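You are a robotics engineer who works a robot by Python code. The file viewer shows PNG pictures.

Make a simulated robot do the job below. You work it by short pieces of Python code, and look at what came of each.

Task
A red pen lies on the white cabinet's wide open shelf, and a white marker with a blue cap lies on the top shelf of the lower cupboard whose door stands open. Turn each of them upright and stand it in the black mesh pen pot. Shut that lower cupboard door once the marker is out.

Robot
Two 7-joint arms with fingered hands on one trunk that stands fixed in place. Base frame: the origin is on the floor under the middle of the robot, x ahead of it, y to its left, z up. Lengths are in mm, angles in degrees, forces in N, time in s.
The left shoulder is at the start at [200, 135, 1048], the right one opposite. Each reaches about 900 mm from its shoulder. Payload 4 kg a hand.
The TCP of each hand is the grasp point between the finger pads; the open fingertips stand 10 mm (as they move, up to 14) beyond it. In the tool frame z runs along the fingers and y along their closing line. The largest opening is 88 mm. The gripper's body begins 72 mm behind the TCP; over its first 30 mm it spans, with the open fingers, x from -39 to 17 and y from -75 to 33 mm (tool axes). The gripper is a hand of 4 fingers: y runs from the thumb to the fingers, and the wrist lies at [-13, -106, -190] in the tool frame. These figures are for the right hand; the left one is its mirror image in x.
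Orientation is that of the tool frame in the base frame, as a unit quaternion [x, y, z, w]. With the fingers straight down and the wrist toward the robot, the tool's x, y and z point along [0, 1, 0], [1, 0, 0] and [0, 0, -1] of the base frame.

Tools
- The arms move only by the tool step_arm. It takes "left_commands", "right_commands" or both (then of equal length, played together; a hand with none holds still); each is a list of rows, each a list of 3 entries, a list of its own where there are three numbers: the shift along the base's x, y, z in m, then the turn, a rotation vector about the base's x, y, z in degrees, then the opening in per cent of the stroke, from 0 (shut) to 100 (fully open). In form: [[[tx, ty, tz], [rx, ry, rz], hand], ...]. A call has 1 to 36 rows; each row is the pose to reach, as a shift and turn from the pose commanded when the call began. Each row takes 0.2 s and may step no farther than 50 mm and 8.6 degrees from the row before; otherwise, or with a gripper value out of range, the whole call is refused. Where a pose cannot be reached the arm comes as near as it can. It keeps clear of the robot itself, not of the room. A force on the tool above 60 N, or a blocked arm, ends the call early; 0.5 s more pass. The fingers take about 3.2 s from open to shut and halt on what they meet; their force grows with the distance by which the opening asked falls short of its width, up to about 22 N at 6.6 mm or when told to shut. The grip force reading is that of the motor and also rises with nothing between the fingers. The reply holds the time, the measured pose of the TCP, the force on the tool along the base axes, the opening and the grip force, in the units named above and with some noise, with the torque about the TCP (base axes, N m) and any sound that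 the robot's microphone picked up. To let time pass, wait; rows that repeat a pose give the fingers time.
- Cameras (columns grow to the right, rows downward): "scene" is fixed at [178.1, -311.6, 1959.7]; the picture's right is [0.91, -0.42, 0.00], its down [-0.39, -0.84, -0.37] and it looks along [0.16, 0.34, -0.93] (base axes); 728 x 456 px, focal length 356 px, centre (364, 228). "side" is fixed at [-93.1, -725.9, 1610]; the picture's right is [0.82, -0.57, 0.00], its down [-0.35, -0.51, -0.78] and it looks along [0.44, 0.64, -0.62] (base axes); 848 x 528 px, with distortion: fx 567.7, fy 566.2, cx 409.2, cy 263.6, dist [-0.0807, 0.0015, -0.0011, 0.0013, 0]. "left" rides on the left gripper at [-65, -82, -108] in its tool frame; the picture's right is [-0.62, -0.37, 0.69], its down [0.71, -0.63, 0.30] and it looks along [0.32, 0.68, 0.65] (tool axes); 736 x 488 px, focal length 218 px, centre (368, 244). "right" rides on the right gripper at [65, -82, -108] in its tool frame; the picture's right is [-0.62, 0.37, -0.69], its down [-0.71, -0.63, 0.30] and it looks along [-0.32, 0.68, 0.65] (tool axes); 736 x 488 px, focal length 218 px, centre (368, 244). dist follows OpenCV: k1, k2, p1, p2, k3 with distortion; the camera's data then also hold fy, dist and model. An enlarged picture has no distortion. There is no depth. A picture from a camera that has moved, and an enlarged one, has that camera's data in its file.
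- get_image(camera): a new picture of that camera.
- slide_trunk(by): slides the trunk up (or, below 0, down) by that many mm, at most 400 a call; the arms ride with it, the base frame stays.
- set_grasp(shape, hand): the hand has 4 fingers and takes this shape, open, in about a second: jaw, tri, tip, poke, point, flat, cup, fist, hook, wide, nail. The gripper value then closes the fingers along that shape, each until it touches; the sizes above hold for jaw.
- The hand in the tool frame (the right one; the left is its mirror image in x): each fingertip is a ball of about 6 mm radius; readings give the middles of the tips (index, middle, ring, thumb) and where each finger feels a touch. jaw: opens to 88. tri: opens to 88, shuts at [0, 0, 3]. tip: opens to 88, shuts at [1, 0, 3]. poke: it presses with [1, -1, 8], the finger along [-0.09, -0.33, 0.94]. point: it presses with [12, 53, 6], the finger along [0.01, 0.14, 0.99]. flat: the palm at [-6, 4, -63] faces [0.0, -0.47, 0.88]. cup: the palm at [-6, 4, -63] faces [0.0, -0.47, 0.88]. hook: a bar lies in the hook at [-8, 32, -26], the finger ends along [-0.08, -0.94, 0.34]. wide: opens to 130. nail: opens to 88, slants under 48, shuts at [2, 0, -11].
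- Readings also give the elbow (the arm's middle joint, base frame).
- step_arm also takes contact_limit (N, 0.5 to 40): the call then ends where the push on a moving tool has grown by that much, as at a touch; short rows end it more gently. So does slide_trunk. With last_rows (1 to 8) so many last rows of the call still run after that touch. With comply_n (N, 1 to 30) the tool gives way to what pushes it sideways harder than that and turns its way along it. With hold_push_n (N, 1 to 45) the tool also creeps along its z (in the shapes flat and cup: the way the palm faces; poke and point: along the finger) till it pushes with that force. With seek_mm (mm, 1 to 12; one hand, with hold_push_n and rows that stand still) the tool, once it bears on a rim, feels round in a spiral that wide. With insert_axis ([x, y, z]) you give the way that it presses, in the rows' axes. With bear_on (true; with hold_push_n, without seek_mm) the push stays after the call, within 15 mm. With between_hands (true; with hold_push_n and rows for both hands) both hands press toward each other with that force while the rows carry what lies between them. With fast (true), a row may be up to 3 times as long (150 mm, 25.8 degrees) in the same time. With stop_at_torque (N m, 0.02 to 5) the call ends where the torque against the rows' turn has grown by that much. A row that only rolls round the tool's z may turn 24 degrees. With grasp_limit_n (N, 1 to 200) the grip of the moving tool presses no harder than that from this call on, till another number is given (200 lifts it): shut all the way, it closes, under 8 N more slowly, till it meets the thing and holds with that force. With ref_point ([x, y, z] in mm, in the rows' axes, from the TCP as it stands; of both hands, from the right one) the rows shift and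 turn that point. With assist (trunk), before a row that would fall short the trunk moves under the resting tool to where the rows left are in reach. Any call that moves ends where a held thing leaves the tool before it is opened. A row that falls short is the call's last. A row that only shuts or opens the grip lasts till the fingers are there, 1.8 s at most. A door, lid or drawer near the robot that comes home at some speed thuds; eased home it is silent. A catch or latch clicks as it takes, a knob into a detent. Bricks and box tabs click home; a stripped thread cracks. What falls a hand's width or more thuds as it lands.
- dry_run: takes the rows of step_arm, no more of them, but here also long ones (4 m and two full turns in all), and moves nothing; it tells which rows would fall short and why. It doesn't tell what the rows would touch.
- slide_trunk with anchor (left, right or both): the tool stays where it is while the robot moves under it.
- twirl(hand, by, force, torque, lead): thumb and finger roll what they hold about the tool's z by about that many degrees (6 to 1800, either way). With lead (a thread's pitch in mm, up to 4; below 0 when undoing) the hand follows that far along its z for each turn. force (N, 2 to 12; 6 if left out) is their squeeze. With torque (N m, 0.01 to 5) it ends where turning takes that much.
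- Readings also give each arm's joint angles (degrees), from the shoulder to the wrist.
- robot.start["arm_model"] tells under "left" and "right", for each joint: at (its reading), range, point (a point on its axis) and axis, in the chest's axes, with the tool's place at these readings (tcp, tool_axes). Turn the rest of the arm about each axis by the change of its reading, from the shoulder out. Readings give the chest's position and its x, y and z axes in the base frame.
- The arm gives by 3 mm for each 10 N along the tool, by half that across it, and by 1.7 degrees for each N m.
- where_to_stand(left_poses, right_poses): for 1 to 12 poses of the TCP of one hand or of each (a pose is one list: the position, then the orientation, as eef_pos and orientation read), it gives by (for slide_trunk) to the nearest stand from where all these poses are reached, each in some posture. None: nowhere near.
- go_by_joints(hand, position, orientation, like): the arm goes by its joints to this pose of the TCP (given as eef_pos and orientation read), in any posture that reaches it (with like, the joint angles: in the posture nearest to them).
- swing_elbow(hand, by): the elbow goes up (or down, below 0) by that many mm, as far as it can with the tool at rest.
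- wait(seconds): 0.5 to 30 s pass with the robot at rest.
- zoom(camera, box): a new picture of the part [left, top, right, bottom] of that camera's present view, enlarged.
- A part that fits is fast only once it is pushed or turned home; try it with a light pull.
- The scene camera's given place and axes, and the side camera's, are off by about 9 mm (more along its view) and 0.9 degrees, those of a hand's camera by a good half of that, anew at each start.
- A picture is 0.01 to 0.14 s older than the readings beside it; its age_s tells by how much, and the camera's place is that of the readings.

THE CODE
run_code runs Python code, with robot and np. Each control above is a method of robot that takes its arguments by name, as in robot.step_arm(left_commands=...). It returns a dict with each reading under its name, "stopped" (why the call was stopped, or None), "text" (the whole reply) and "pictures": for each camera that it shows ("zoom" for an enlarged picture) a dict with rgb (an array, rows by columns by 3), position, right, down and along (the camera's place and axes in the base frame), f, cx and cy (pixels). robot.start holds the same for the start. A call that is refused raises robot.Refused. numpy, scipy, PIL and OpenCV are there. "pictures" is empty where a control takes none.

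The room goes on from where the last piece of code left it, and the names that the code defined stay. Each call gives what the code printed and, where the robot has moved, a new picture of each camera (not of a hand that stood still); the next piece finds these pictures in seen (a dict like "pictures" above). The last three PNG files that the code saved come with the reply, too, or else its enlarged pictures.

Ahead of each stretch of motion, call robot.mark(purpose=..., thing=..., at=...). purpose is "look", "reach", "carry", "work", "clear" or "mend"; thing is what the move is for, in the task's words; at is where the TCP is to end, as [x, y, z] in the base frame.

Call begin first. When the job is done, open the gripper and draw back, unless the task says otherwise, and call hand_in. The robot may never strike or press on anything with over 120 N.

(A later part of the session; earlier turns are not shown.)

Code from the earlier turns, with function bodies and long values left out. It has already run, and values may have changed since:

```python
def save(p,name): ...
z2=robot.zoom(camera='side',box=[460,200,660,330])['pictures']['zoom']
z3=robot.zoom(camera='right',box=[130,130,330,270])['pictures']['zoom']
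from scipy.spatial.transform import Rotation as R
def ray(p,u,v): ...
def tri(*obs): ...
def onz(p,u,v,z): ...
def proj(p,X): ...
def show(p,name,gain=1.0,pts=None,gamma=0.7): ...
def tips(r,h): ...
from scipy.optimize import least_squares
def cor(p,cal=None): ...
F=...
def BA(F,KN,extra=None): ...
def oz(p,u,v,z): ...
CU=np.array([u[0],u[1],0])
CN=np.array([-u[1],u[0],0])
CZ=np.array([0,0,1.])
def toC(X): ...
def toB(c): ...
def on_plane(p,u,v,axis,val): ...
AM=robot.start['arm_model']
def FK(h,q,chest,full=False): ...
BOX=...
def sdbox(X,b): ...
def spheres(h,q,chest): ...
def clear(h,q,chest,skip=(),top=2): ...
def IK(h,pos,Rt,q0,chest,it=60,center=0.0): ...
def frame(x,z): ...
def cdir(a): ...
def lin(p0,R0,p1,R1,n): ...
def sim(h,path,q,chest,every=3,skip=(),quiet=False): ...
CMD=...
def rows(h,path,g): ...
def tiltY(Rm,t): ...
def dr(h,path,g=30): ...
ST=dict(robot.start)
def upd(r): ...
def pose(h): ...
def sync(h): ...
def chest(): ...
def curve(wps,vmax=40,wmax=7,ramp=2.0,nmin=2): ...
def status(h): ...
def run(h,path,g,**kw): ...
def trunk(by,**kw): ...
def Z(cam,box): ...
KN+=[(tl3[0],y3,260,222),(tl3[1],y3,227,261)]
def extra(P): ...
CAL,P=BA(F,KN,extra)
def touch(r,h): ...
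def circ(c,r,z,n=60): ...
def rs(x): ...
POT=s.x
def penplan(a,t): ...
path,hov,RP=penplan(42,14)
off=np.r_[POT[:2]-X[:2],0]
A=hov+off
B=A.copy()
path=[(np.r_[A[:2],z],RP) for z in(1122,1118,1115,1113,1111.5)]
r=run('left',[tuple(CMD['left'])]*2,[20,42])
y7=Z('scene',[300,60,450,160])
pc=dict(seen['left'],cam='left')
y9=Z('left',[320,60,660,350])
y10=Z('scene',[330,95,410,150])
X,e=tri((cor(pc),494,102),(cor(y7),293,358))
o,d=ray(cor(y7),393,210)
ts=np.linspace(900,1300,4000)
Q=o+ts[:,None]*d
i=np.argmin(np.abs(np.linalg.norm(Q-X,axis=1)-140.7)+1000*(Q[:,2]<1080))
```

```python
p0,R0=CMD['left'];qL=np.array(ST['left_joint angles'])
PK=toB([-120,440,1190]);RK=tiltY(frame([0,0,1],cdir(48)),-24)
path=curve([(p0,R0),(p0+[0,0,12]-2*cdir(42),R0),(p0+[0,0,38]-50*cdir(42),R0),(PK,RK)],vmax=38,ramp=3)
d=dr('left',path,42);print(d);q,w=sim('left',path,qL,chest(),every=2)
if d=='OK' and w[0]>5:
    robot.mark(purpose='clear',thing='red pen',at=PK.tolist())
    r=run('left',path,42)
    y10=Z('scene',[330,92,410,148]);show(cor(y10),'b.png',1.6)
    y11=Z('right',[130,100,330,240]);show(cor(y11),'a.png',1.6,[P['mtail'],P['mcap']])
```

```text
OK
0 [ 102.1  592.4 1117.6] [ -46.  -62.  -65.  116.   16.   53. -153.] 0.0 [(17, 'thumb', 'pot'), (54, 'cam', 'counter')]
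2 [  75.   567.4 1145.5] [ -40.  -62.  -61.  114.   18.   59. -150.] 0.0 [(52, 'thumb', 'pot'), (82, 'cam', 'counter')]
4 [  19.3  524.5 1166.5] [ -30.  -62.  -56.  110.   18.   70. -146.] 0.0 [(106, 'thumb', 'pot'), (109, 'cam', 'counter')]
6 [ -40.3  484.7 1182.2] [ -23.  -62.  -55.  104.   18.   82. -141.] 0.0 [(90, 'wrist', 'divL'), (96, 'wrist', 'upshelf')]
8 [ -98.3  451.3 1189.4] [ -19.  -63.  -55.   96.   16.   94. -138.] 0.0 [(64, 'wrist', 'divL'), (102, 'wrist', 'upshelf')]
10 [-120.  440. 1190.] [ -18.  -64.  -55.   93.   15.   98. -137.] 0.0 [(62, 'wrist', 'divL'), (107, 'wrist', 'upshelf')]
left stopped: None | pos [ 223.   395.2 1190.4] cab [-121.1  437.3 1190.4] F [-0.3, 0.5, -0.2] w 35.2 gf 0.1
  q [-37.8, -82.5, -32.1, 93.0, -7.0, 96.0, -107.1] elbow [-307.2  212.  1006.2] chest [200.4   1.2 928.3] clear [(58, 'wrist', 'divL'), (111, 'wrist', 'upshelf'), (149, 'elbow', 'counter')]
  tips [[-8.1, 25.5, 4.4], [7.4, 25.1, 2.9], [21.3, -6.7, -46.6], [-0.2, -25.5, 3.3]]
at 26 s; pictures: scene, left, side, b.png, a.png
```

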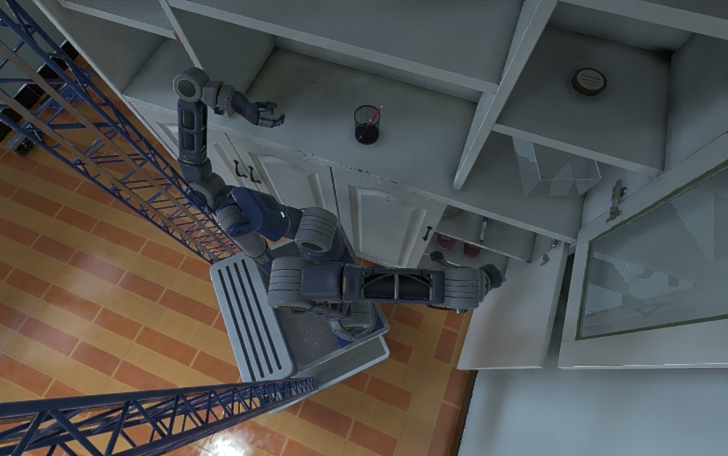

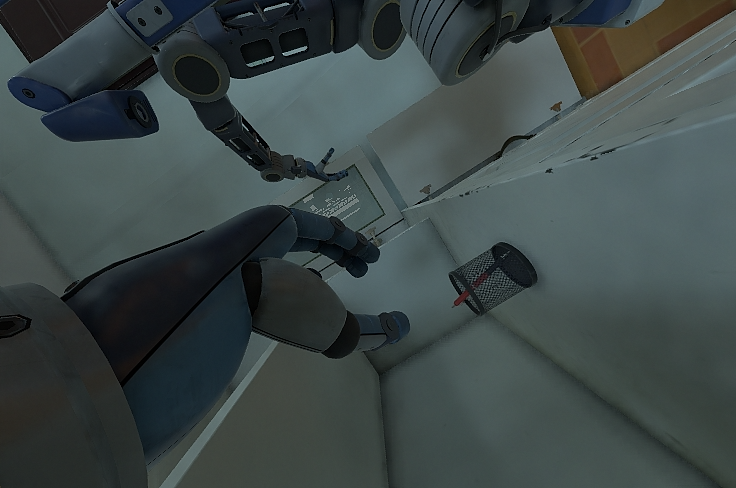

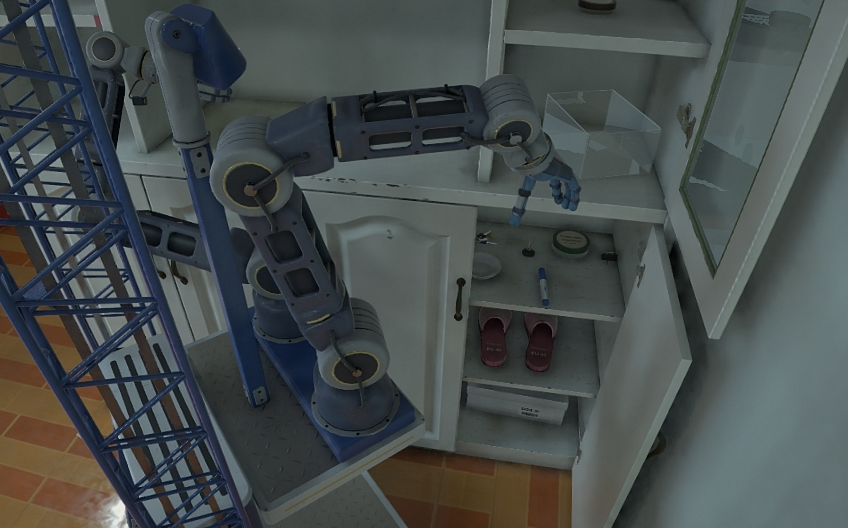

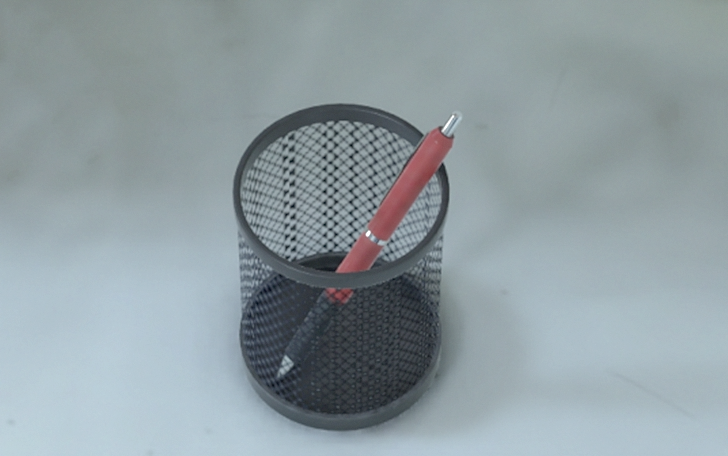

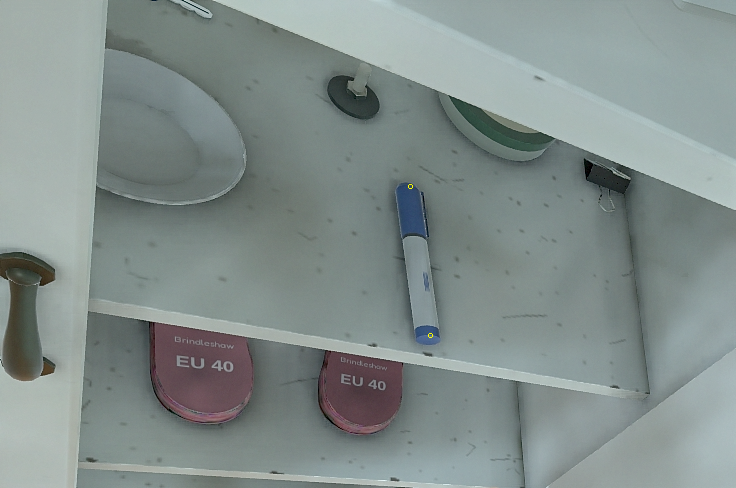

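```python
F['mtail']+=[(y11,428,338)];F['mcap']+=[(y11,408,187)]
F['mring']=[(z2,350,324),(z3,373,206),(y11,415,240)]
F['shchip']=[(z2,362,437),(z3,383,307),(y11,426,353)]
F['shchip2']=[(z2,629,469),(z3,558,329),(y11,615,387)]
CAL,P=BA(F,KN,extra)
for n in('mtail','mring','mcap','shchip','shchip2','cdoorTR'): print(n,toC(P[n]))
ma=P['mcap']-P['mtail'];ma[2]=0;ma/=np.linalg.norm(ma)
qR=np.array(ST['right_joint angles']);p0,R0=CMD['right']
for t in(15,22,30):
    GM=P['mtail']+22*ma;GM[2]=672;RM=tiltY(frame(ma,[0,0,-1]),t)
    pre=GM+[0,0,55]-30*CN
    m=lin(p0,R0,pre,RM,10)
    path=curve([(p0,R0),(toB([590,330,850]),m[6][1]),(pre,RM),(GM,RM)])
    print('tilt',t,toC(RM[:,2]),dr('right',path,50));q,w=sim('right',path,qR,chest(),every=4);print(w,toC(FK('right',q,chest(),True)[2][[3,5]]))
```

```text
potT scene [-1.   3.5]
potT side [-0.5  4.2]
potT scene [-1.4  3.7]
known scene [ 1.3 -1.9]
mtail [601.5 499.1 661. ]
mring [594.  582.5 665.6]
mcap [589.6 629.9 666.5]
shchip [602.8 489.6 652.5]
shchip2 [764.4 488.2 653.9]
cdoorTR [412.8 449.6 957.9]
tilt 15 [-0.   0.3 -1. ] OK
0 [ 520.6  179.7 1130.8] [ 21. -21.  -7. 110.  16.  59. -32.] 0.0 [(216, 'palm', 'gdoor'), (284, 'palm', 'upshelfR')]
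4 [ 558.5  227.8 1003.1] [ 22. -12.  -1. 127.  20.  30. -24.] 0.0 [(175, 'palm', 'gdoor'), (179, 'palm', 'door')]
8 [586.4 307.5 877.8] [  0.   8. -11. 132.  -8.   1.  25.] 0.0 [(99, 'cam', 'counter'), (120, 'palm', 'door')]
12 [597.3 422.6 782.4] [-27.  33. -28. 120.   7.  -7.  39.] 0.0 [(41, 'cam', 'counter'), (72, 'cam', 'lowL')]
16 [599.5 517.3 680.7] [-33.  55. -30. 103.  18.  -5.  48.] 0.0 [(-20, 'fore', 'counter'), (-12, 'fore', 'lowL')]
17 [599.5 521.1 672. ] [-33.  57. -30. 101.  19.  -5.  48.] 0.0 [(-20, 'fore', 'counter'), (-15, 'fore', 'lowL')]
(-20, 'fore', 'counter') [[ 318.4  354.5 1100.1]
 [ 499.7  450.3  852.1]]
tilt 22 [-0.   0.4 -0.9] OK
0 [ 520.6  179.7 1130.8] [ 21. -21.  -7. 110.  17.  59. -32.] 0.0 [(216, 'palm', 'gdoor'), (284, 'palm', 'upshelfR')]
4 [ 558.5  227.8 1003.1] [ 20. -12.  -4. 127.  24.  30. -27.] 0.0 [(174, 'palm', 'gdoor'), (178, 'palm', 'door')]
8 [586.4 307.5 877.8] [ 53.  11.  44. 133.  69.  -5. -54.] 0.0 [(109, 'cam', 'counter'), (119, 'palm', 'door')]
12 [597.3 422.6 782.4] [ 39.  42.  52. 123.  60. -39. -36.] 0.0 [(39, 'cam', 'counter'), (75, 'cam', 'lowL')]
16 [599.5 517.3 680.7] [ 24.  63.  46. 106.  54. -49. -29.] 0.0 [(44, 'thumb', 'shelf1'), (45, 'wrist', 'lowL')]
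17 [599.5 521.1 672. ] [ 23.  64.  46. 105.  53. -50. -29.] 0.0 [(35, 'thumb', 'shelf1'), (44, 'wrist', 'lowL')]
(24, 'wrist', 'counter') [[ 537.1  196.3 1062.8]
 [ 501.6  428.9  843.3]]
tilt 30 [-0.   0.5 -0.9] OK
0 [ 520.6  179.7 1130.8] [ 21. -21.  -7. 110.  17.  59. -32.] 0.0 [(216, 'palm', 'gdoor'), (285, 'palm', 'upshelfR')]
4 [ 558.5  227.8 1003.1] [ 18. -12.  -7. 128.  29.  30. -31.] 0.0 [(174, 'palm', 'gdoor'), (177, 'palm', 'door')]
8 [586.4 307.5 877.8] [  7.   8.  -9. 135. 117.  11. -99.] 0.0 [(118, 'palm', 'door'), (119, 'cam', 'counter')]
12 [597.3 422.6 782.4] [ -20.   33.  -25.  126.  162.   22. -113.] 0.0 [(42, 'cam', 'counter'), (80, 'cam', 'lowL')]
16 [599.5 517.3 680.7] [-36.  59. -37. 109. 163.  26. -85.] 0.0 [(2, 'fore', 'counter'), (3, 'fore', 'lowL')]
17 [599.5 521.1 672. ] [-37.  60. -37. 108. 163.  26. -83.] 0.0 [(-2, 'fore', 'counter'), (-2, 'fore', 'lowL')]
(-2, 'fore', 'counter') [[ 305.9  367.3 1080.9]
 [ 503.8  406.   830.1]]
at 26 s; pictures: scene, side
```

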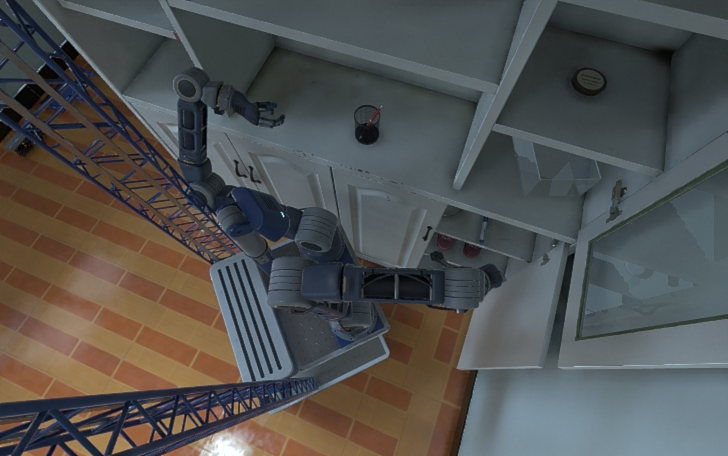

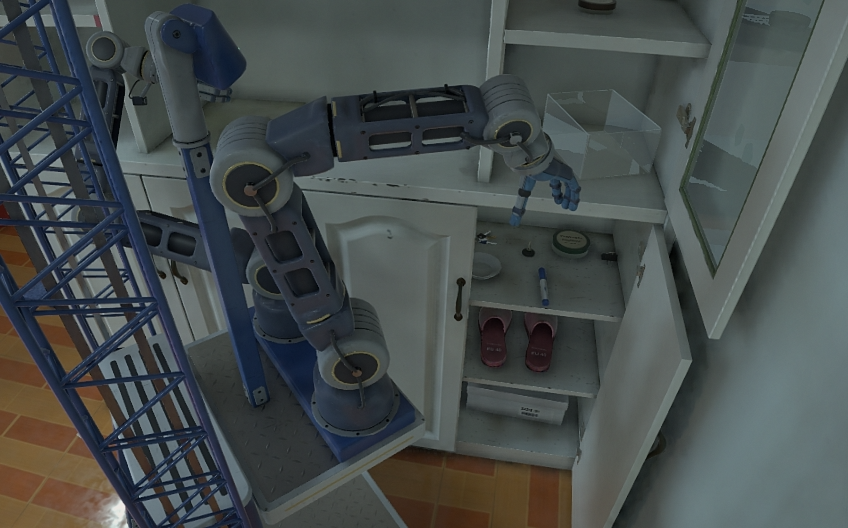

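```python
BOX['hinge']=([760,405,820],[795,540,910]);BOX['shelf1']=([400,484,640],[795,860,660])
def rollX(Rm,t): return Rm@R.from_rotvec([np.radians(t),0,0]).as_matrix()
def mgrasp(t,ro): return tiltY(rollX(frame(-ma,[0,0,-1]),ro),-t)
for t,ro in((12,6),(18,6),(18,10)):
    GM=P['mtail']+22*ma;GM[2]=668;RM=mgrasp(t,ro)
    pre=GM+[0,0,50]-30*CN-8*CU
    m=lin(p0,R0,pre,RM,10)
    path=curve([(p0,R0),(toB([560,330,830]),m[7][1]),(pre,RM),(GM,RM)],wmax=8)
    print('tilt',t,ro,np.round(toC(RM[:,2]),2).tolist(),dr('right',path,50));q,w=sim('right',path,qR,chest(),every=4);print(w,toC(FK('right',q,chest(),True)[2][[3,5]]))
    for a in(130,150,170):
        RQ=tiltY(frame([0,0,1],cdir(a)),-t-5);hv=np.array([476,352,1240.]);m2=lin(pre,RM,hv,RQ,10)
        p2=curve([(GM,RM),(pre,RM),(toB([520,330,830]),m2[2][1]),(toB([400,320,1130]),m2[6][1]),(toB([200,480,1245]),m2[8][1]),(hv,RQ),(hv-[0,0,120],RQ)],wmax=8)
        q2,w=sim('right',p2,q,chest(),quiet=True,skip=('pot',))
        print('  ',a,len(p2),dr('right',path[2::3]+p2[::2]),q2.round(),w)
```

```text
tilt 12 6 [0.08, 0.22, -0.97] OK
0 [ 518.   177.6 1134.3] [ 20. -21.  -8. 110.  17.  60. -35.] 0.0 [(220, 'palm', 'gdoor'), (284, 'palm', 'upshelfR')]
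4 [ 523.4  192.4 1054.9] [  7. -16. -24. 119.  31.  57. -76.] 0.0 [(227, 'palm', 'gdoor'), (234, 'palm', 'counter')]
8 [534.8 232.3 969.1] [  -1.    0.  -33.  121.   45.   63. -119.] 0.0 [(166, 'palm', 'counter'), (184, 'wrist', 'gdoor')]
12 [550.  289.9 882.4] [  -1.   20.  -28.  114.   49.   70. -150.] 0.0 [(113, 'palm', 'counter'), (128, 'wrist', 'gdoor')]
16 [569.8 379.1 793. ] [  -2.   40.  -18.   96.   44.   72. -164.] 0.0 [(56, 'wrist', 'counter'), (65, 'wrist', 'door')]
20 [594.4 502.6 702.2] [  -6.   65.  -14.   60.   40.   80. -163.] 0.0 [(-27, 'fore', 'counter'), (28, 'wrist', 'hinge')]
22 [599.5 521.1 668. ] [  -6.   72.  -14.   52.   41.   81. -161.] 0.0 [(-13, 'fore', 'counter'), (22, 'wrist', 'hinge')]
(-27, 'fore', 'counter') [[ 465.9  315.  1006.5]
 [ 687.3  501.8  866.4]]
   130 33 OK [ 47.  -7. 106. 117.  37. -17.  53.] (-27, 'fore', 'counter')
   150 32 OK [-33.   4.  19. 115. 136.  20. -63.] (-28, 'fore', 'counter')
   170 32 OK [-38.  11.   6. 107.  99.  42. -36.] (-29, 'fore', 'counter')
tilt 18 6 [0.07, 0.32, -0.95] OK
0 [ 518.   177.6 1134.4] [ 20. -21.  -8. 110.  17.  60. -35.] 0.0 [(220, 'palm', 'gdoor'), (284, 'palm', 'upshelfR')]
4 [ 523.4  192.3 1055.2] [  6. -17. -24. 120.  32.  56. -77.] 0.0 [(229, 'palm', 'gdoor'), (235, 'palm', 'counter')]
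8 [534.8 232.1 969.5] [  -3.   -1.  -36.  123.   48.   62. -123.] 0.0 [(169, 'palm', 'counter'), (190, 'wrist', 'gdoor')]
12 [549.9 289.6 882.9] [  -2.   20.  -31.  116.   53.   71. -157.] 0.0 [(118, 'palm', 'counter'), (131, 'wrist', 'gdoor')]
16 [569.7 378.7 793.3] [   0.   39.  -16.   99.   48.   71. -171.] 0.0 [(66, 'wrist', 'door'), (72, 'j7', 'counter')]
20 [594.4 502.5 702.3] [  -5.   63.  -14.   65.   44.   77. -170.] 0.0 [(-16, 'fore', 'counter'), (27, 'wrist', 'hinge')]
22 [599.5 521.1 668. ] [  -6.   70.  -15.   57.   46.   78. -169.] 0.0 [(-5, 'fore', 'counter'), (21, 'wrist', 'hinge')]
(-16, 'fore', 'counter') [[ 465.5  311.7 1018.2]
 [ 689.4  482.4  862.5]]
   130 33 (row 24: the arm would meet the other arm; short by 29.0 mm and 0.0 degrees; another posture of [ 39. -13.  93. 114.  37.  -6.  54.] (-16, 'fore', 'counter')
   150 32 OK [-37.   3.  16. 112. 118.  14. -48.] (-16, 'fore', 'counter')
   170 32 OK [-52.  10. -10. 104.  91.  41. -30.] (-16, 'fore', 'counter')
tilt 18 10 [0.14, 0.32, -0.94] OK
0 [ 518.   177.6 1134.4] [ 20. -21.  -8. 110.  17.  60. -35.] 0.0 [(220, 'palm', 'gdoor'), (284, 'palm', 'upshelfR')]
4 [ 523.3  192.3 1055.5] [  6. -17. -23. 120.  31.  55. -76.] 0.0 [(230, 'palm', 'gdoor'), (234, 'palm', 'counter')]
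8 [534.7 231.9 970. ] [  -4.   -2.  -35.  123.   46.   60. -121.] 0.0 [(168, 'palm', 'counter'), (196, 'wrist', 'gdoor')]
12 [549.8 289.2 883.4] [  -3.   18.  -31.  118.   52.   67. -156.] 0.0 [(118, 'palm', 'counter'), (142, 'wrist', 'gdoor')]
16 [569.6 378.1 793.7] [   1.   37.  -15.  101.   46.   66. -171.] 0.0 [(71, 'j7', 'counter'), (79, 'wrist', 'door')]
20 [594.4 502.5 702.4] [  -5.   61.  -12.   69.   41.   71. -171.] 0.0 [(-18, 'fore', 'counter'), (40, 'wrist', 'hinge')]
22 [599.5 521.1 668. ] [  -6.   67.  -13.   62.   43.   72. -170.] 0.0 [(-11, 'fore', 'counter'), (35, 'wrist', 'hinge')]
(-18, 'fore', 'counter') [[ 460.2  310.  1034.8]
 [ 675.7  481.1  868.1]]
   130 33 (row 24: the arm would meet the other arm; short by 31.0 mm and 0.0 degrees; another posture of [ 39. -13.  93. 114.  37.  -6.  54.] (-18, 'fore', 'counter')
   150 32 OK [-37.   3.  16. 112. 119.  14. -49.] (-18, 'fore', 'counter')
   170 32 OK [-51.  10.  -9. 104.  91.  41. -30.] (-18, 'fore', 'counter')
at 26 s; pictures: scene, side
```

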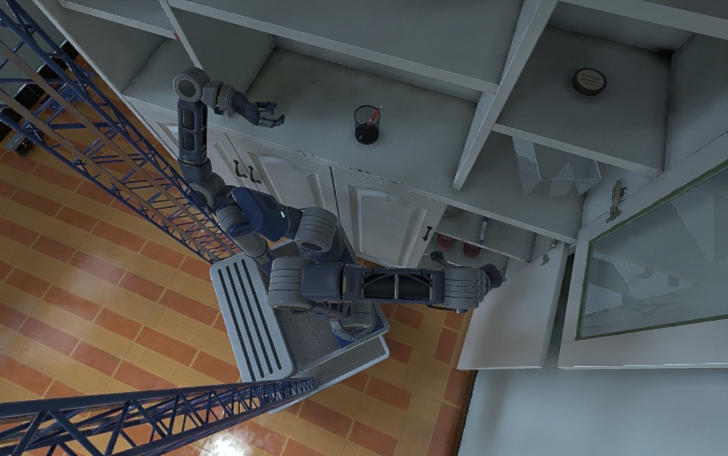

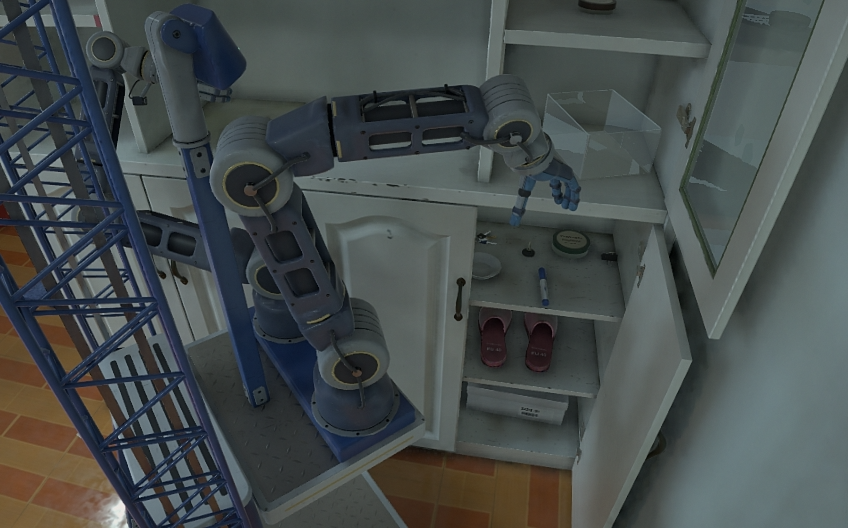

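```python
def swivel(h,q,ch):
    p=FK(h,q,ch,True)[2];a=p[5]-p[1];a/=np.linalg.norm(a);up=CZ-a*a[2];up/=np.linalg.norm(up);e=p[3]-p[1]
    return np.degrees(np.arctan2(e@np.cross(a,up),e@up))   # + is to the right
def IKs(h,pos,Rt,q0,ch,sw):
    rg=np.array(AM[h]['range'])
    def f(q):
        t,Rc=FK(h,q,ch);return np.r_[(t-pos)/5,np.degrees(R.from_matrix(Rt@Rc.T).as_rotvec()),0.05*(swivel(h,q,ch)-sw)]
    s=least_squares(f,np.clip(q0,rg[:,0]+1,rg[:,1]-1),bounds=(rg[:,0],rg[:,1]));return s.x,np.linalg.norm(s.fun[:6])
print('now',swivel('right',qR,chest()))
GM=P['mtail']+22*ma;GM[2]=668
for name,RM,qs in(('wristL',tiltY(rollX(frame(ma,[0,0,-1]),5),20),[10,30,0,100,0,30,0]),('wristR',mgrasp(22,8),[0,60,-10,60,40,80,-160])):
  for cz in(928,830,760,680):
    ch=np.array([200.4,1,cz])
    for sw in(-25,0,25,50):
        q,e=IKs('right',GM,RM,qs,ch,sw);q2,e2=IKs('right',GM+[0,0,30]-15*CN,RM,q,ch,sw)
        print(name,cz,sw,q.round(),round(e,1),clear('right',q,ch,('shelf1',)),clear('right',q2,ch,('shelf1',),1))
```

```text
now 5.379084764157486
wristL 928 -25 [-31.  57. -30. 102. -36.  -9. 105.] 0.0 [(-11, 'fore', 'counter'), (-2, 'fore', 'lowL')] [(-3, 'fore', 'counter')]
wristL 928 0 [ -9.  52.   0. 102.  57. -16.  -3.] 0.0 [(9, 'fore', 'counter'), (47, 'fore', 'lowL')] [(13, 'fore', 'counter')]
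wristL 928 25 [ 12.  57.  30. 102.  64. -34. -27.] 0.0 [(30, 'fore', 'counter'), (56, 'wrist', 'lowL')] [(27, 'fore', 'counter')]
wristL 928 50 [ 28.  69.  54. 102.  60. -52. -41.] 0.0 [(53, 'fore', 'counter'), (54, 'wrist', 'lowL')] [(36, 'wrist', 'counter')]
wristL 830 -25 [-35.  46. -36. 103.  72.   9.  -6.] 0.0 [(8, 'fore', 'counter'), (8, 'fore', 'lowL')] [(11, 'fore', 'counter')]
wristL 830 0 [ -9.  40.  -0. 103. -81.  13. 133.] 0.0 [(25, 'fore', 'counter'), (47, 'fore', 'lowL')] [(24, 'fore', 'counter')]
wristL 830 25 [ 17.  46.  36. 103. -96.  34. 134.] 0.0 [(44, 'fore', 'counter'), (53, 'wrist', 'lowL')] [(36, 'wrist', 'counter')]
wristL 830 50 [  32.   60.   62.  103. -106.   54.  128.] 0.0 [(52, 'wrist', 'lowL'), (62, 'fore', 'counter')] [(36, 'wrist', 'counter')]
wristL 760 -25 [-39.  39. -41. 101.  41.  15.  23.] 0.0 [(15, 'fore', 'lowL'), (25, 'fore', 'counter')] [(24, 'fore', 'counter')]
wristL 760 0 [ -9.  32.  -0. 101. -49.  17. 100.] 0.0 [(38, 'fore', 'counter'), (47, 'fore', 'lowL')] [(33, 'fore', 'counter')]
wristL 760 25 [ 20.  39.  41. 101. -81.  36. 119.] 0.0 [(51, 'wrist', 'lowL'), (53, 'fore', 'counter')] [(37, 'wrist', 'counter')]
wristL 760 50 [ 34.  54.  68. 101. -96.  56. 120.] 0.0 [(51, 'wrist', 'lowL'), (63, 'wrist', 'lowLin')] [(37, 'wrist', 'counter')]
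wristL 680 -25 [-42.  33. -47.  96.  27.  26.  35.] 0.0 [(20, 'fore', 'lowL'), (43, 'fore', 'lowLin')] [(33, 'fore', 'lowL')]
wristL 680 0 [ -9.  26.   0.  96. -30.  26.  80.] 0.0 [(47, 'fore', 'lowL'), (55, 'fore', 'counter')] [(41, 'wrist', 'counter')]
wristL 680 25 [ 24.  33.  47.  96. -66.  41. 104.] 0.0 [(49, 'wrist', 'lowL'), (61, 'wrist', 'lowLin')] [(38, 'wrist', 'counter')]
wristL 680 50 [ 37.  48.  75.  96. -86.  60. 110.] 0.0 [(50, 'wrist', 'lowL'), (62, 'wrist', 'lowLin')] [(37, 'wrist', 'counter')]
wristR 928 -25 [  -2.   67.   -7.   62.   42.   71. -172.] 0.2 [(1, 'fore', 'counter'), (26, 'wrist', 'hinge')] [(-5, 'fore', 'counter')]
wristR 928 0 [   2.   67.   -0.   63.   35.   69. -169.] 0.0 [(6, 'fore', 'counter'), (26, 'wrist', 'hinge')] [(-1, 'fore', 'counter')]
wristR 928 25 [  14.   70.   27.   63.    9.   64. -155.] 0.0 [(22, 'fore', 'counter'), (24, 'wrist', 'hinge')] [(9, 'fore', 'counter')]
wristR 928 50 [  24.   77.   51.   63.  -19.   65. -140.] 0.0 [(22, 'wrist', 'hinge'), (27, 'wrist', 'door')] [(22, 'fore', 'counter')]
wristR 830 -25 [  -9.   59.  -23.   64.   51.   83. -172.] 0.1 [(12, 'fore', 'counter'), (27, 'wrist', 'hinge')] [(2, 'fore', 'counter')]
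wristR 830 0 [   2.   57.   -0.   64.   34.   76. -164.] 0.0 [(21, 'fore', 'counter'), (25, 'wrist', 'hinge')] [(9, 'fore', 'counter')]
wristR 830 25 [  16.   60.   29.   64.    9.   71. -151.] 0.0 [(23, 'wrist', 'hinge'), (28, 'wrist', 'door')] [(18, 'fore', 'counter')]
wristR 830 50 [  26.   69.   55.   64.  -17.   72. -136.] 0.0 [(21, 'wrist', 'hinge'), (27, 'wrist', 'door')] [(21, 'wrist', 'hinge')]
wristR 760 -25 [ -13.   55.  -30.   61.   55.   92. -169.] 0.0 [(26, 'wrist', 'hinge'), (28, 'fore', 'counter')] [(14, 'fore', 'counter')]
wristR 760 0 [   2.   52.   -0.   61.   33.   83. -160.] 0.0 [(25, 'wrist', 'hinge'), (29, 'wrist', 'door')] [(18, 'fore', 'counter')]
wristR 760 25 [  16.   55.   30.   61.   10.   78. -147.] 0.0 [(23, 'wrist', 'hinge'), (28, 'wrist', 'door')] [(23, 'wrist', 'hinge')]
wristR 760 50 [  26.   64.   58.   61.  -15.   78. -134.] 0.0 [(21, 'wrist', 'hinge'), (27, 'wrist', 'door')] [(21, 'wrist', 'hinge')]
wristR 680 -25 [ -11.   52.  -31.   53.   54.  100. -162.] 0.0 [(25, 'wrist', 'hinge'), (30, 'wrist', 'door')] [(24, 'wrist', 'counter')]
wristR 680 0 [   2.   49.   -0.   53.   33.   92. -153.] 0.0 [(24, 'wrist', 'hinge'), (29, 'wrist', 'door')] [(24, 'wrist', 'counter')]
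wristR 680 25 [  15.   52.   31.   53.   10.   88. -143.] 0.0 [(22, 'wrist', 'hinge'), (27, 'wrist', 'door')] [(22, 'wrist', 'hinge')]
wristR 680 50 [  23.   59.   59.   53.  -12.   88. -131.] 0.0 [(21, 'wrist', 'hinge'), (26, 'wrist', 'door')] [(21, 'wrist', 'hinge')]
at 26 s; pictures: none, as the robot has not moved
```

```python
RM=tiltY(rollX(frame(ma,[0,0,-1]),3),20);ch=chest()
SG=GM-75*CN+[0,0,50]
qs,e=IKs('right',SG,RM,[25,55,45,110,60,-40,-35],ch,42);print(qs,e,toC(SG))
for f in np.linspace(0,1,11):
    q=qR+(qs-qR)*f;t,Rt,p,a=FK('right',q,ch,True);print(toC(t),toC(p[3]),clear('right',q,ch),round(min(sdbox(toC(t),b) for b in BOX.values())))
qg,w=sim('right',curve([(SG,RM),(GM+[0,0,28]-10*CN,RM),(GM,RM)],vmax=20),qs,ch,skip=('shelf1',))
for a in(90,110,130,150):
    RQ=tiltY(frame([0,0,-1],cdir(a)),25);hv=np.array([476,352,1235.]);m2=lin(SG,RM,hv,RQ,10)
    p2=curve([(GM,RM),(GM+[0,0,30]-10*CN,RM),(toB([595,400,730]),RM),(toB([545,320,900]),m2[3][1]),(toB([420,350,1150]),m2[7][1]),(toB([230,480,1240]),m2[8][1]),(hv,RQ),(hv-[0,0,115],RQ)],wmax=8)
    print(a,len(p2),np.degrees(R.from_matrix(RQ@RM.T).magnitude()));q2,w=sim('right',p2,qg,ch,every=5,skip=('pot','shelf1'));print(w,toC(FK('right',q2,ch,True)[2][[3,5]]))
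```

```text
[ 36.5  56.4  53.3 117.2  58.  -48.3 -34.6] 1.4420042321538151e-12 [599.5 446.1 718. ]
[ 515.8  178.3 1139.6] [ 146.3    1.4 1276.9] [(221, 'palm', 'gdoor'), (282, 'palm', 'upshelfR')] 274
[ 556.7  235.2 1107.1] [ 188.6   25.9 1287.3] [(182, 'palm', 'gdoor'), (238, 'palm', 'counter')] 233
[ 589.7  287.5 1067.4] [ 232.6   48.2 1291. ] [(149, 'palm', 'gdoor'), (175, 'palm', 'counter')] 170
[ 614.6  333.7 1022.7] [ 277.4   68.  1288. ] [(114, 'palm', 'counter'), (124, 'palm', 'gdoor')] 113
[631.7 372.8 975.3] [ 322.1   85.  1278.5] [(59, 'palm', 'counter'), (106, 'palm', 'gdoor')] 72
[641.6 404.3 927.1] [ 365.7   98.8 1262.8] [(23, 'palm', 'counter'), (73, 'palm', 'door')] 58
[644.8 427.7 879.4] [ 407.4  109.4 1241.5] [(12, 'palm', 'counter'), (64, 'palm', 'door')] 90
[641.8 443.1 833.6] [ 446.4  116.8 1215. ] [(4, 'cam', 'counter'), (61, 'palm', 'hinge')] 118
[633.  450.9 790.8] [ 482.   121.1 1183.8] [(35, 'cam', 'counter'), (69, 'palm', 'hinge')] 130
[618.8 451.6 751.8] [ 513.5  122.5 1148.6] [(47, 'wrist', 'counter'), (83, 'palm', 'hinge')] 97
[599.5 446.1 718. ] [ 540.4  121.2 1110.1] [(53, 'wrist', 'counter'), (83, 'wrist', 'lowL')] 69
0 [599.5 450.2 717.9] [ 36.  57.  53. 117.  58. -48. -35.] 0.0 [(50, 'wrist', 'counter'), (80, 'wrist', 'lowL')]
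3 [599.5 494.8 707.7] [ 30.  60.  52. 109.  61. -49. -38.] 0.0 [(33, 'wrist', 'counter'), (57, 'wrist', 'lowL')]
6 [599.5 520.4 672.1] [ 25.  66.  50. 103.  59. -50. -37.] 0.0 [(49, 'fore', 'counter'), (49, 'wrist', 'lowL')]
7 [599.5 521.1 668. ] [ 25.  67.  50. 103.  58. -50. -37.] 0.0 [(49, 'wrist', 'lowL'), (52, 'fore', 'counter')]
90 38 178.1666847151323
0 [599.5 519.2 677.6] [ 25.  65.  50. 103.  60. -50. -37.] 0.0 [(46, 'fore', 'counter'), (49, 'wrist', 'lowL')]
5 [591.7 381.7 746.9] [ 48.  50.  56. 131.  44. -47. -31.] 0.0 [(81, 'cam', 'lowL'), (92, 'cam', 'counter')]
10 [566.2 329.1 837.6] [ 73.  40.  67. 146.   2. -44. -33.] 18.9 [(117, 'palm', 'counter'), (149, 'cam', 'lowL')]
15 [525.5 321.8 954.7] [102.  46.  97. 146. -36. -22. -33.] 10.1 [(121, 'palm', 'counter'), (162, 'palm', 'lowL')]
20 [ 456.2  339.1 1104.4] [ 90.  73. 130. 132. -50.  23. -42.] 0.0 [(153, 'palm', 'div'), (185, 'thumb', 'counter')]
25 [ 333.8  402.6 1209.7] [ 69.  60. 141. 117. -44.  33. -51.] 0.0 [(129, 'thumb', 'div'), (157, 'palm', 'upshelfR')]
30 [ 179.9  516.7 1239.6] [ 42.  40. 127. 102. -45.  28. -53.] 0.0 [(92, 'palm', 'upshelf'), (143, 'wrist', 'div')]
35 [  88.6  585.3 1159.2] [ 17.  37. 103. 100. -49.  20. -60.] 0.0 [(112, 'wrist', 'upshelf'), (120, 'cam', 'counter')]
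37 [  88.6  585.3 1120. ] [ 18.  35.  99. 106. -51.  12. -57.] 0.0 [(81, 'cam', 'counter'), (116, 'cam', 'lowL')]
(35, 'wrist', 'counter') [[ 399.3  170.9 1227.1]
 [ 194.5  418.6 1211.6]]
110 37 167.1116928239912
0 [599.5 519.2 677.6] [ 25.  65.  50. 103.  60. -50. -37.] 0.0 [(46, 'fore', 'counter'), (49, 'wrist', 'lowL')]
5 [591.6 381.  747.5] [ 45.  47.  56. 125.  70. -43. -36.] 0.0 [(67, 'cam', 'counter'), (101, 'cam', 'lowL')]
10 [563.6 327.1 845.2] [ 57.  37.  69. 114. 131. -58. -61.] 0.0 [(40, 'cam', 'counter'), (135, 'palm', 'door')]
15 [517.6 323.3 975.5] [ 62.  37.  80.  96. 161. -91. -46.] 0.0 [(92, 'cam', 'counter'), (137, 'wrist', 'gdoor')]
20 [ 438.3  344.4 1129.8] [  52.   67.  125.   85.  163. -105.   31.] 0.0 [(138, 'thumb', 'div'), (145, 'wrist', 'upshelfR')]
25 [ 303.4  425.1 1223.6] [ 37.  59. 131.  82. 163. -84.  59.] 0.0 [(73, 'thumb', 'div'), (85, 'j7', 'upshelfR')]
30 [ 148.4  540.3 1239. ] [ 17.  48. 115.  79. 163. -57.  71.] 0.0 [(29, 'wrist', 'upshelf'), (52, 'wrist', 'div')]
35 [  88.6  585.3 1129.7] [ 13.  50. 102.  96. 162. -29.  73.] 0.0 [(83, 'fore', 'div'), (90, 'cam', 'counter')]
36 [  88.6  585.3 1120. ] [ 13.  50. 102.  97. 162. -28.  73.] 0.0 [(81, 'cam', 'counter'), (82, 'fore', 'div')]
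(24, 'wrist', 'upshelf') [[ 448.8  220.3 1164.5]
 [ 245.1  464.9 1211.7]]
130 35 152.57415539011677
0 [599.5 519.1 677.7] [ 26.  65.  50. 103.  60. -50. -37.] 0.0 [(46, 'fore', 'counter'), (49, 'wrist', 'lowL')]
5 [591.  378.5 750. ] [ 44.  46.  55. 124.  73. -43. -38.] 0.0 [(65, 'cam', 'counter'), (101, 'cam', 'lowL')]
10 [557.9 323.4 862.5] [ 54.  36.  68. 111. 135. -66. -65.] 0.0 [(30, 'cam', 'counter'), (139, 'palm', 'door')]
15 [ 499.2  327.3 1020. ] [  53.   38.   79.   87.  163. -107.  -44.] 0.0 [(99, 'cam', 'counter'), (113, 'wrist', 'upshelfR')]
20 [ 396.6  360.4 1169.6] [  34.   71.  135.   75.  163. -114.   47.] 2.0 [(84, 'wrist', 'upshelfR'), (101, 'thumb', 'div')]
25 [ 247.4  467.3 1238.9] [ 15.  60. 128.  65. 161. -95.  58.] 0.0 [(-8, 'wrist', 'div'), (2, 'wrist', 'upshelfR')]
30 [  89.4  584.8 1235.5] [ -6.  56. 112.  60. 159. -69.  65.] 0.0 [(18, 'wrist', 'upshelf'), (37, 'fore', 'div')]
34 [  88.6  585.3 1120. ] [  3.  66. 109.  83. 158. -53.  61.] 0.0 [(20, 'fore', 'div'), (81, 'cam', 'counter')]
(-26, 'wrist', 'div') [[ 454.1  286.7 1089.2]
 [ 276.9  525.7 1211.7]]
150 34 138.45270864554215
0 [599.5 519.1 677.7] [ 26.  65.  50. 103.  60. -50. -37.] 0.0 [(46, 'fore', 'counter'), (49, 'wrist', 'lowL')]
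5 [590.7 377.3 751.2] [ 44.  46.  55. 124.  74. -44. -40.] 0.0 [(64, 'cam', 'counter'), (99, 'cam', 'lowL')]
10 [552.5 321.2 878.4] [ 50.  34.  66. 108. 136. -72. -69.] 0.0 [(19, 'cam', 'counter'), (132, 'wrist', 'div')]
15 [ 484.8  330.9 1051.1] [  42.   35.   70.   79.  163. -114.  -50.] 39.7 [(67, 'wrist', 'upshelfR'), (108, 'cam', 'counter')]
20 [ 367.4  378.  1190.2] [  19.   68.  137.   60.  163. -114.   50.] 124.0 [(12, 'wrist', 'upshelfR'), (40, 'thumb', 'div')]
25 [ 215.5  490.5 1240. ] [  -4.   59.  124.   44.  163. -112.   53.] 0.0 [(-41, 'fore', 'div'), (-18, 'fore', 'upshelfR')]
30 [  88.6  585.3 1199.1] [-17.  63. 113.  44. 161. -91.  53.] 0.0 [(22, 'fore', 'div'), (54, 'wrist', 'upshelf')]
33 [  88.6  585.3 1120. ] [ -9.  71. 111.  63. 161. -80.  49.] 0.0 [(-3, 'fore', 'div'), (41, 'elbow', 'counter')]
(-53, 'wrist', 'div') [[ 407.3  336.8 1060.6]
 [ 286.   593.7 1211.7]]
at 26 s; pictures: none, as the robot has not moved
```

```python
def jsim(h,qa,qb,ch,n=11,extra=None,skip=()):
    for f in np.linspace(0,1,n):
        q=qa+(qb-qa)*f;t,Rt,p,a=FK(h,q,ch,True)
        pts=[t+Rt@np.array(x) for x in([0,55,8],[0,-55,8])] if extra is None else [t,t+Rt@extra]
        print(toC(t),'el',toC(p[3]),clear(h,q,ch,skip),round(min(sdbox(toC(np.array(pts)),b).min() for b in BOX.values())))
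SG=toB([590,385,745])
qs,e=IKs('right',SG,RM,[36,55,53,117,-120,48,145],ch,42);print(qs,e)
jsim('right',qR,qs,ch)
qg,w=sim('right',curve([(SG,RM),(GM+[0,0,28]-15*CN,RM),(GM,RM)],vmax=20),qs,ch,skip=('shelf1',))
CAPT=RM.T@(ma*111)
for a,sw in((90,10),(105,10),(105,30)):
    RQ=tiltY(frame([0,0,-1],cdir(a)),25);hv=toB([75,600,1230])
    qh,e=IKs('right',hv,RQ,[-30,10,30,90,-80,56,-70],ch,sw);print(a,sw,qh,e,clear('right',qh,ch))
    q3,w=sim('right',lin(hv,RQ,hv-[0,0,112],RQ,4),qh,ch,every=9,skip=('pot',))
    MS=toB([240,380,1235]);qm,e=IKs('right',MS,RQ,qh,ch,sw+10);print(qm,e)
    jsim('right',qs,qm,ch,8,CAPT)
```

```text
[  47.9   51.3   59.   127.9 -123.7   48.   145.8] 8.4622803753599e-14
[ 515.8  178.3 1139.6] el [ 146.3    1.4 1276.9] [(221, 'palm', 'gdoor'), (282, 'palm', 'upshelfR')] 235
[ 537.6  174.3 1080. ] el [ 185.1   26.  1286.9] [(188, 'palm', 'gdoor'), (233, 'palm', 'door')] 207
[ 558.3  167.  1027.9] el [ 226.3   47.  1290.9] [(161, 'palm', 'gdoor'), (175, 'palm', 'door')] 164
[579.3 161.5 981.3] el [ 268.9   63.9 1289.1] [(130, 'palm', 'door'), (138, 'palm', 'gdoor')] 136
[600.5 162.2 937.4] el [ 312.    76.3 1281.6] [(96, 'palm', 'door'), (119, 'palm', 'gdoor')] 113
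[619.9 172.6 893.9] el [ 354.6   84.3 1268.9] [(77, 'palm', 'door'), (113, 'palm', 'gdoor')] 92
[634.5 194.7 850.3] el [ 395.8   87.8 1251.1] [(68, 'palm', 'door'), (124, 'cam', 'counter')] 76
[640.4 229.2 808.5] el [ 434.6   87.  1228.9] [(66, 'palm', 'door'), (114, 'wrist', 'counter')] 69
[634.9 274.9 772.9] el [ 470.4   82.1 1202.5] [(75, 'palm', 'door'), (103, 'wrist', 'counter')] 74
[617.4 328.6 749.7] el [ 502.5   73.7 1172.5] [(91, 'palm', 'door'), (97, 'wrist', 'counter')] 92
[590. 385. 745.] el [ 530.3   62.1 1139.3] [(79, 'cam', 'counter'), (86, 'cam', 'lowL')] 118
0 [590.5 389.6 744.9] [  47.   52.   59.  127. -123.   48.  146.] 0.0 [(77, 'cam', 'counter'), (85, 'cam', 'lowL')]
3 [595.4 439.4 736.7] [  39.   55.   57.  119. -120.   49.  143.] 0.0 [(48, 'wrist', 'counter'), (82, 'cam', 'lowL')]
6 [599.1 488.2 711.3] [  32.   61.   55.  110. -119.   51.  141.] 0.0 [(32, 'wrist', 'counter'), (59, 'wrist', 'lowL')]
9 [599.5 519.4 672.3] [  26.   67.   52.  103. -122.   52.  142.] 0.0 [(49, 'wrist', 'lowL'), (51, 'fore', 'counter')]
10 [599.5 521.1 668. ] [  26.   68.   52.  103. -122.   52.  142.] 0.0 [(49, 'wrist', 'lowL'), (54, 'fore', 'counter')]
90 10 [  -6.3    8.7   54.4   84.3   41.5   31.5 -127.1] 3.0398701543585826e-14 [(42, 'wrist', 'upshelf'), (120, 'cam', 'pot')]
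0 [  75.  600. 1202.] [  -3.    9.   57.   90.   48.   28. -135.] 0.0 [(65, 'wrist', 'upshelf'), (163, 'cam', 'counter')]
3 [  75.  600. 1118.] [   6.   15.   71.  103.   65.   16. -160.] 0.0 [(79, 'cam', 'counter'), (114, 'cam', 'lowL')]
[ -47.2  -27.4  -19.5  111.4   55.2   60.  -146.5] 7.430596446732861e-11
[590. 385. 745.] el [ 530.3   62.1 1139.3] [(79, 'cam', 'counter'), (86, 'cam', 'lowL')] 85
[574.6 336.6 750.3] el [ 477.5  118.9 1188.7] [(59, 'cam', 'lowL'), (60, 'wrist', 'counter')] 70
[547.5 306.5 800.3] el [ 408.9  147.8 1230.3] [(35, 'wrist', 'counter'), (56, 'wrist', 'lowL')] 108
[501.  303.2 863.7] el [ 337.2  144.5 1262.3] [(41, 'wrist', 'counter'), (60, 'j7', 'lowL')] 118
[439.8 322.6 925.4] el [ 275.7  110.4 1283. ] [(31, 'palm', 'counter'), (34, 'palm', 'lowL')] 126
[369.6 356.8 993.3] el [ 236.5   52.  1291. ] [(31, 'palm', 'counter'), (59, 'palm', 'lowL')] 88
[ 295.5  387.8 1091.1] el [ 228.   -19.1 1285. ] [(134, 'palm', 'counter'), (142, 'palm', 'div')] 105
[ 240.  380. 1235.] el [ 253.1  -88.6 1264.6] [(178, 'thumb', 'div'), (179, 'palm', 'upshelf')] 143
105 10 [ -18.4   12.4   36.3   78.    54.8   50.  -144.1] 1.3848578931872052e-13 [(25, 'wrist', 'upshelf'), (119, 'cam', 'pot')]
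0 [  75.  600. 1202.] [ -17.   12.   37.   84.   59.   48. -150.] 0.0 [(51, 'wrist', 'upshelf'), (134, 'wrist', 'div')]
3 [  75.  600. 1118.] [ -12.   14.   42.   97.   70.   41. -169.] 0.0 [(79, 'cam', 'counter'), (117, 'cam', 'lowL')]
[ -54.2  -21.1  -30.4  105.9   58.6   76.6 -156.7] 1.9553983784658774e-11
[590. 385. 745.] el [ 530.3   62.1 1139.3] [(79, 'cam', 'counter'), (86, 'cam', 'lowL')] 85
[582.4 326.9 745.2] el [ 480.8  123.3 1184.3] [(60, 'wrist', 'counter'), (67, 'cam', 'lowL')] 78
[558.3 288.1 797.8] el [ 415.4  156.8 1223.3] [(31, 'wrist', 'counter'), (55, 'wrist', 'lowL')] 135
[509.6 280.4 864.6] el [ 346.4  158.5 1254.9] [(28, 'wrist', 'counter'), (54, 'wrist', 'lowL')] 150
[444.8 299.4 925.5] el [ 287.4  129.6 1277.5] [(50, 'palm', 'counter'), (52, 'wrist', 'div')] 150
[371.6 337.6 988.8] el [ 250.4   77.  1289.4] [(37, 'palm', 'counter'), (60, 'palm', 'lowL')] 107
[ 294.8  377.9 1084.1] el [ 243.7   12.4 1289.4] [(121, 'j7', 'div'), (135, 'palm', 'counter')] 105
[ 240.  380. 1235.] el [ 270.   -49.8 1276.4] [(162, 'thumb', 'div'), (181, 'palm', 'upshelf')] 142
105 30 [   4.3   22.4   74.2   78.    30.1   41.1 -130.4] 5.103559001787469e-14 [(27, 'wrist', 'upshelf'), (119, 'cam', 'pot')]
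0 [  75.  600. 1202.] [   7.   24.   77.   84.   32.   37. -135.] 0.0 [(53, 'wrist', 'upshelf'), (132, 'fore', 'div')]
3 [  75.  600. 1118.] [  10.   31.   82.   97.   33.   24. -145.] 0.0 [(79, 'cam', 'counter'), (117, 'cam', 'lowL')]
[ -82.3  -30.3  -42.7  105.9   43.7   63.5 -145.6] 1.2683613860351292e-11
[590. 385. 745.] el [ 530.3   62.1 1139.3] [(79, 'cam', 'counter'), (86, 'cam', 'lowL')] 85
[573.6 349.8 750.3] el [ 469.9  138.1 1189.6] [(46, 'cam', 'lowL'), (47, 'wrist', 'counter')] 60
[549.1 333.3 812.2] el [ 388.7  172.1 1232.1] [(11, 'wrist', 'counter'), (28, 'wrist', 'lowL')] 104
[499.5 337.8 889.5] el [ 309.9  159.8 1264.7] [(14, 'j7', 'counter'), (33, 'j7', 'lowL')] 104
[430.7 353.5 960.1] el [ 256.3  108.8 1285. ] [(2, 'palm', 'counter'), (10, 'palm', 'lowL')] 92
[ 353.4  373.6 1028.7] el [ 244.4   37.7 1290.8] [(52, 'palm', 'counter'), (85, 'palm', 'lowL')] 76
[ 279.   387.4 1116.3] el [ 279.1  -28.6 1280.6] [(147, 'j7', 'div'), (159, 'palm', 'counter')] 127
[ 240.  380. 1235.] el [ 351.5  -65.2 1253.6] [(162, 'thumb', 'div'), (181, 'palm', 'upshelf')] 142
at 26 s; pictures: none, as the robot has not moved
```

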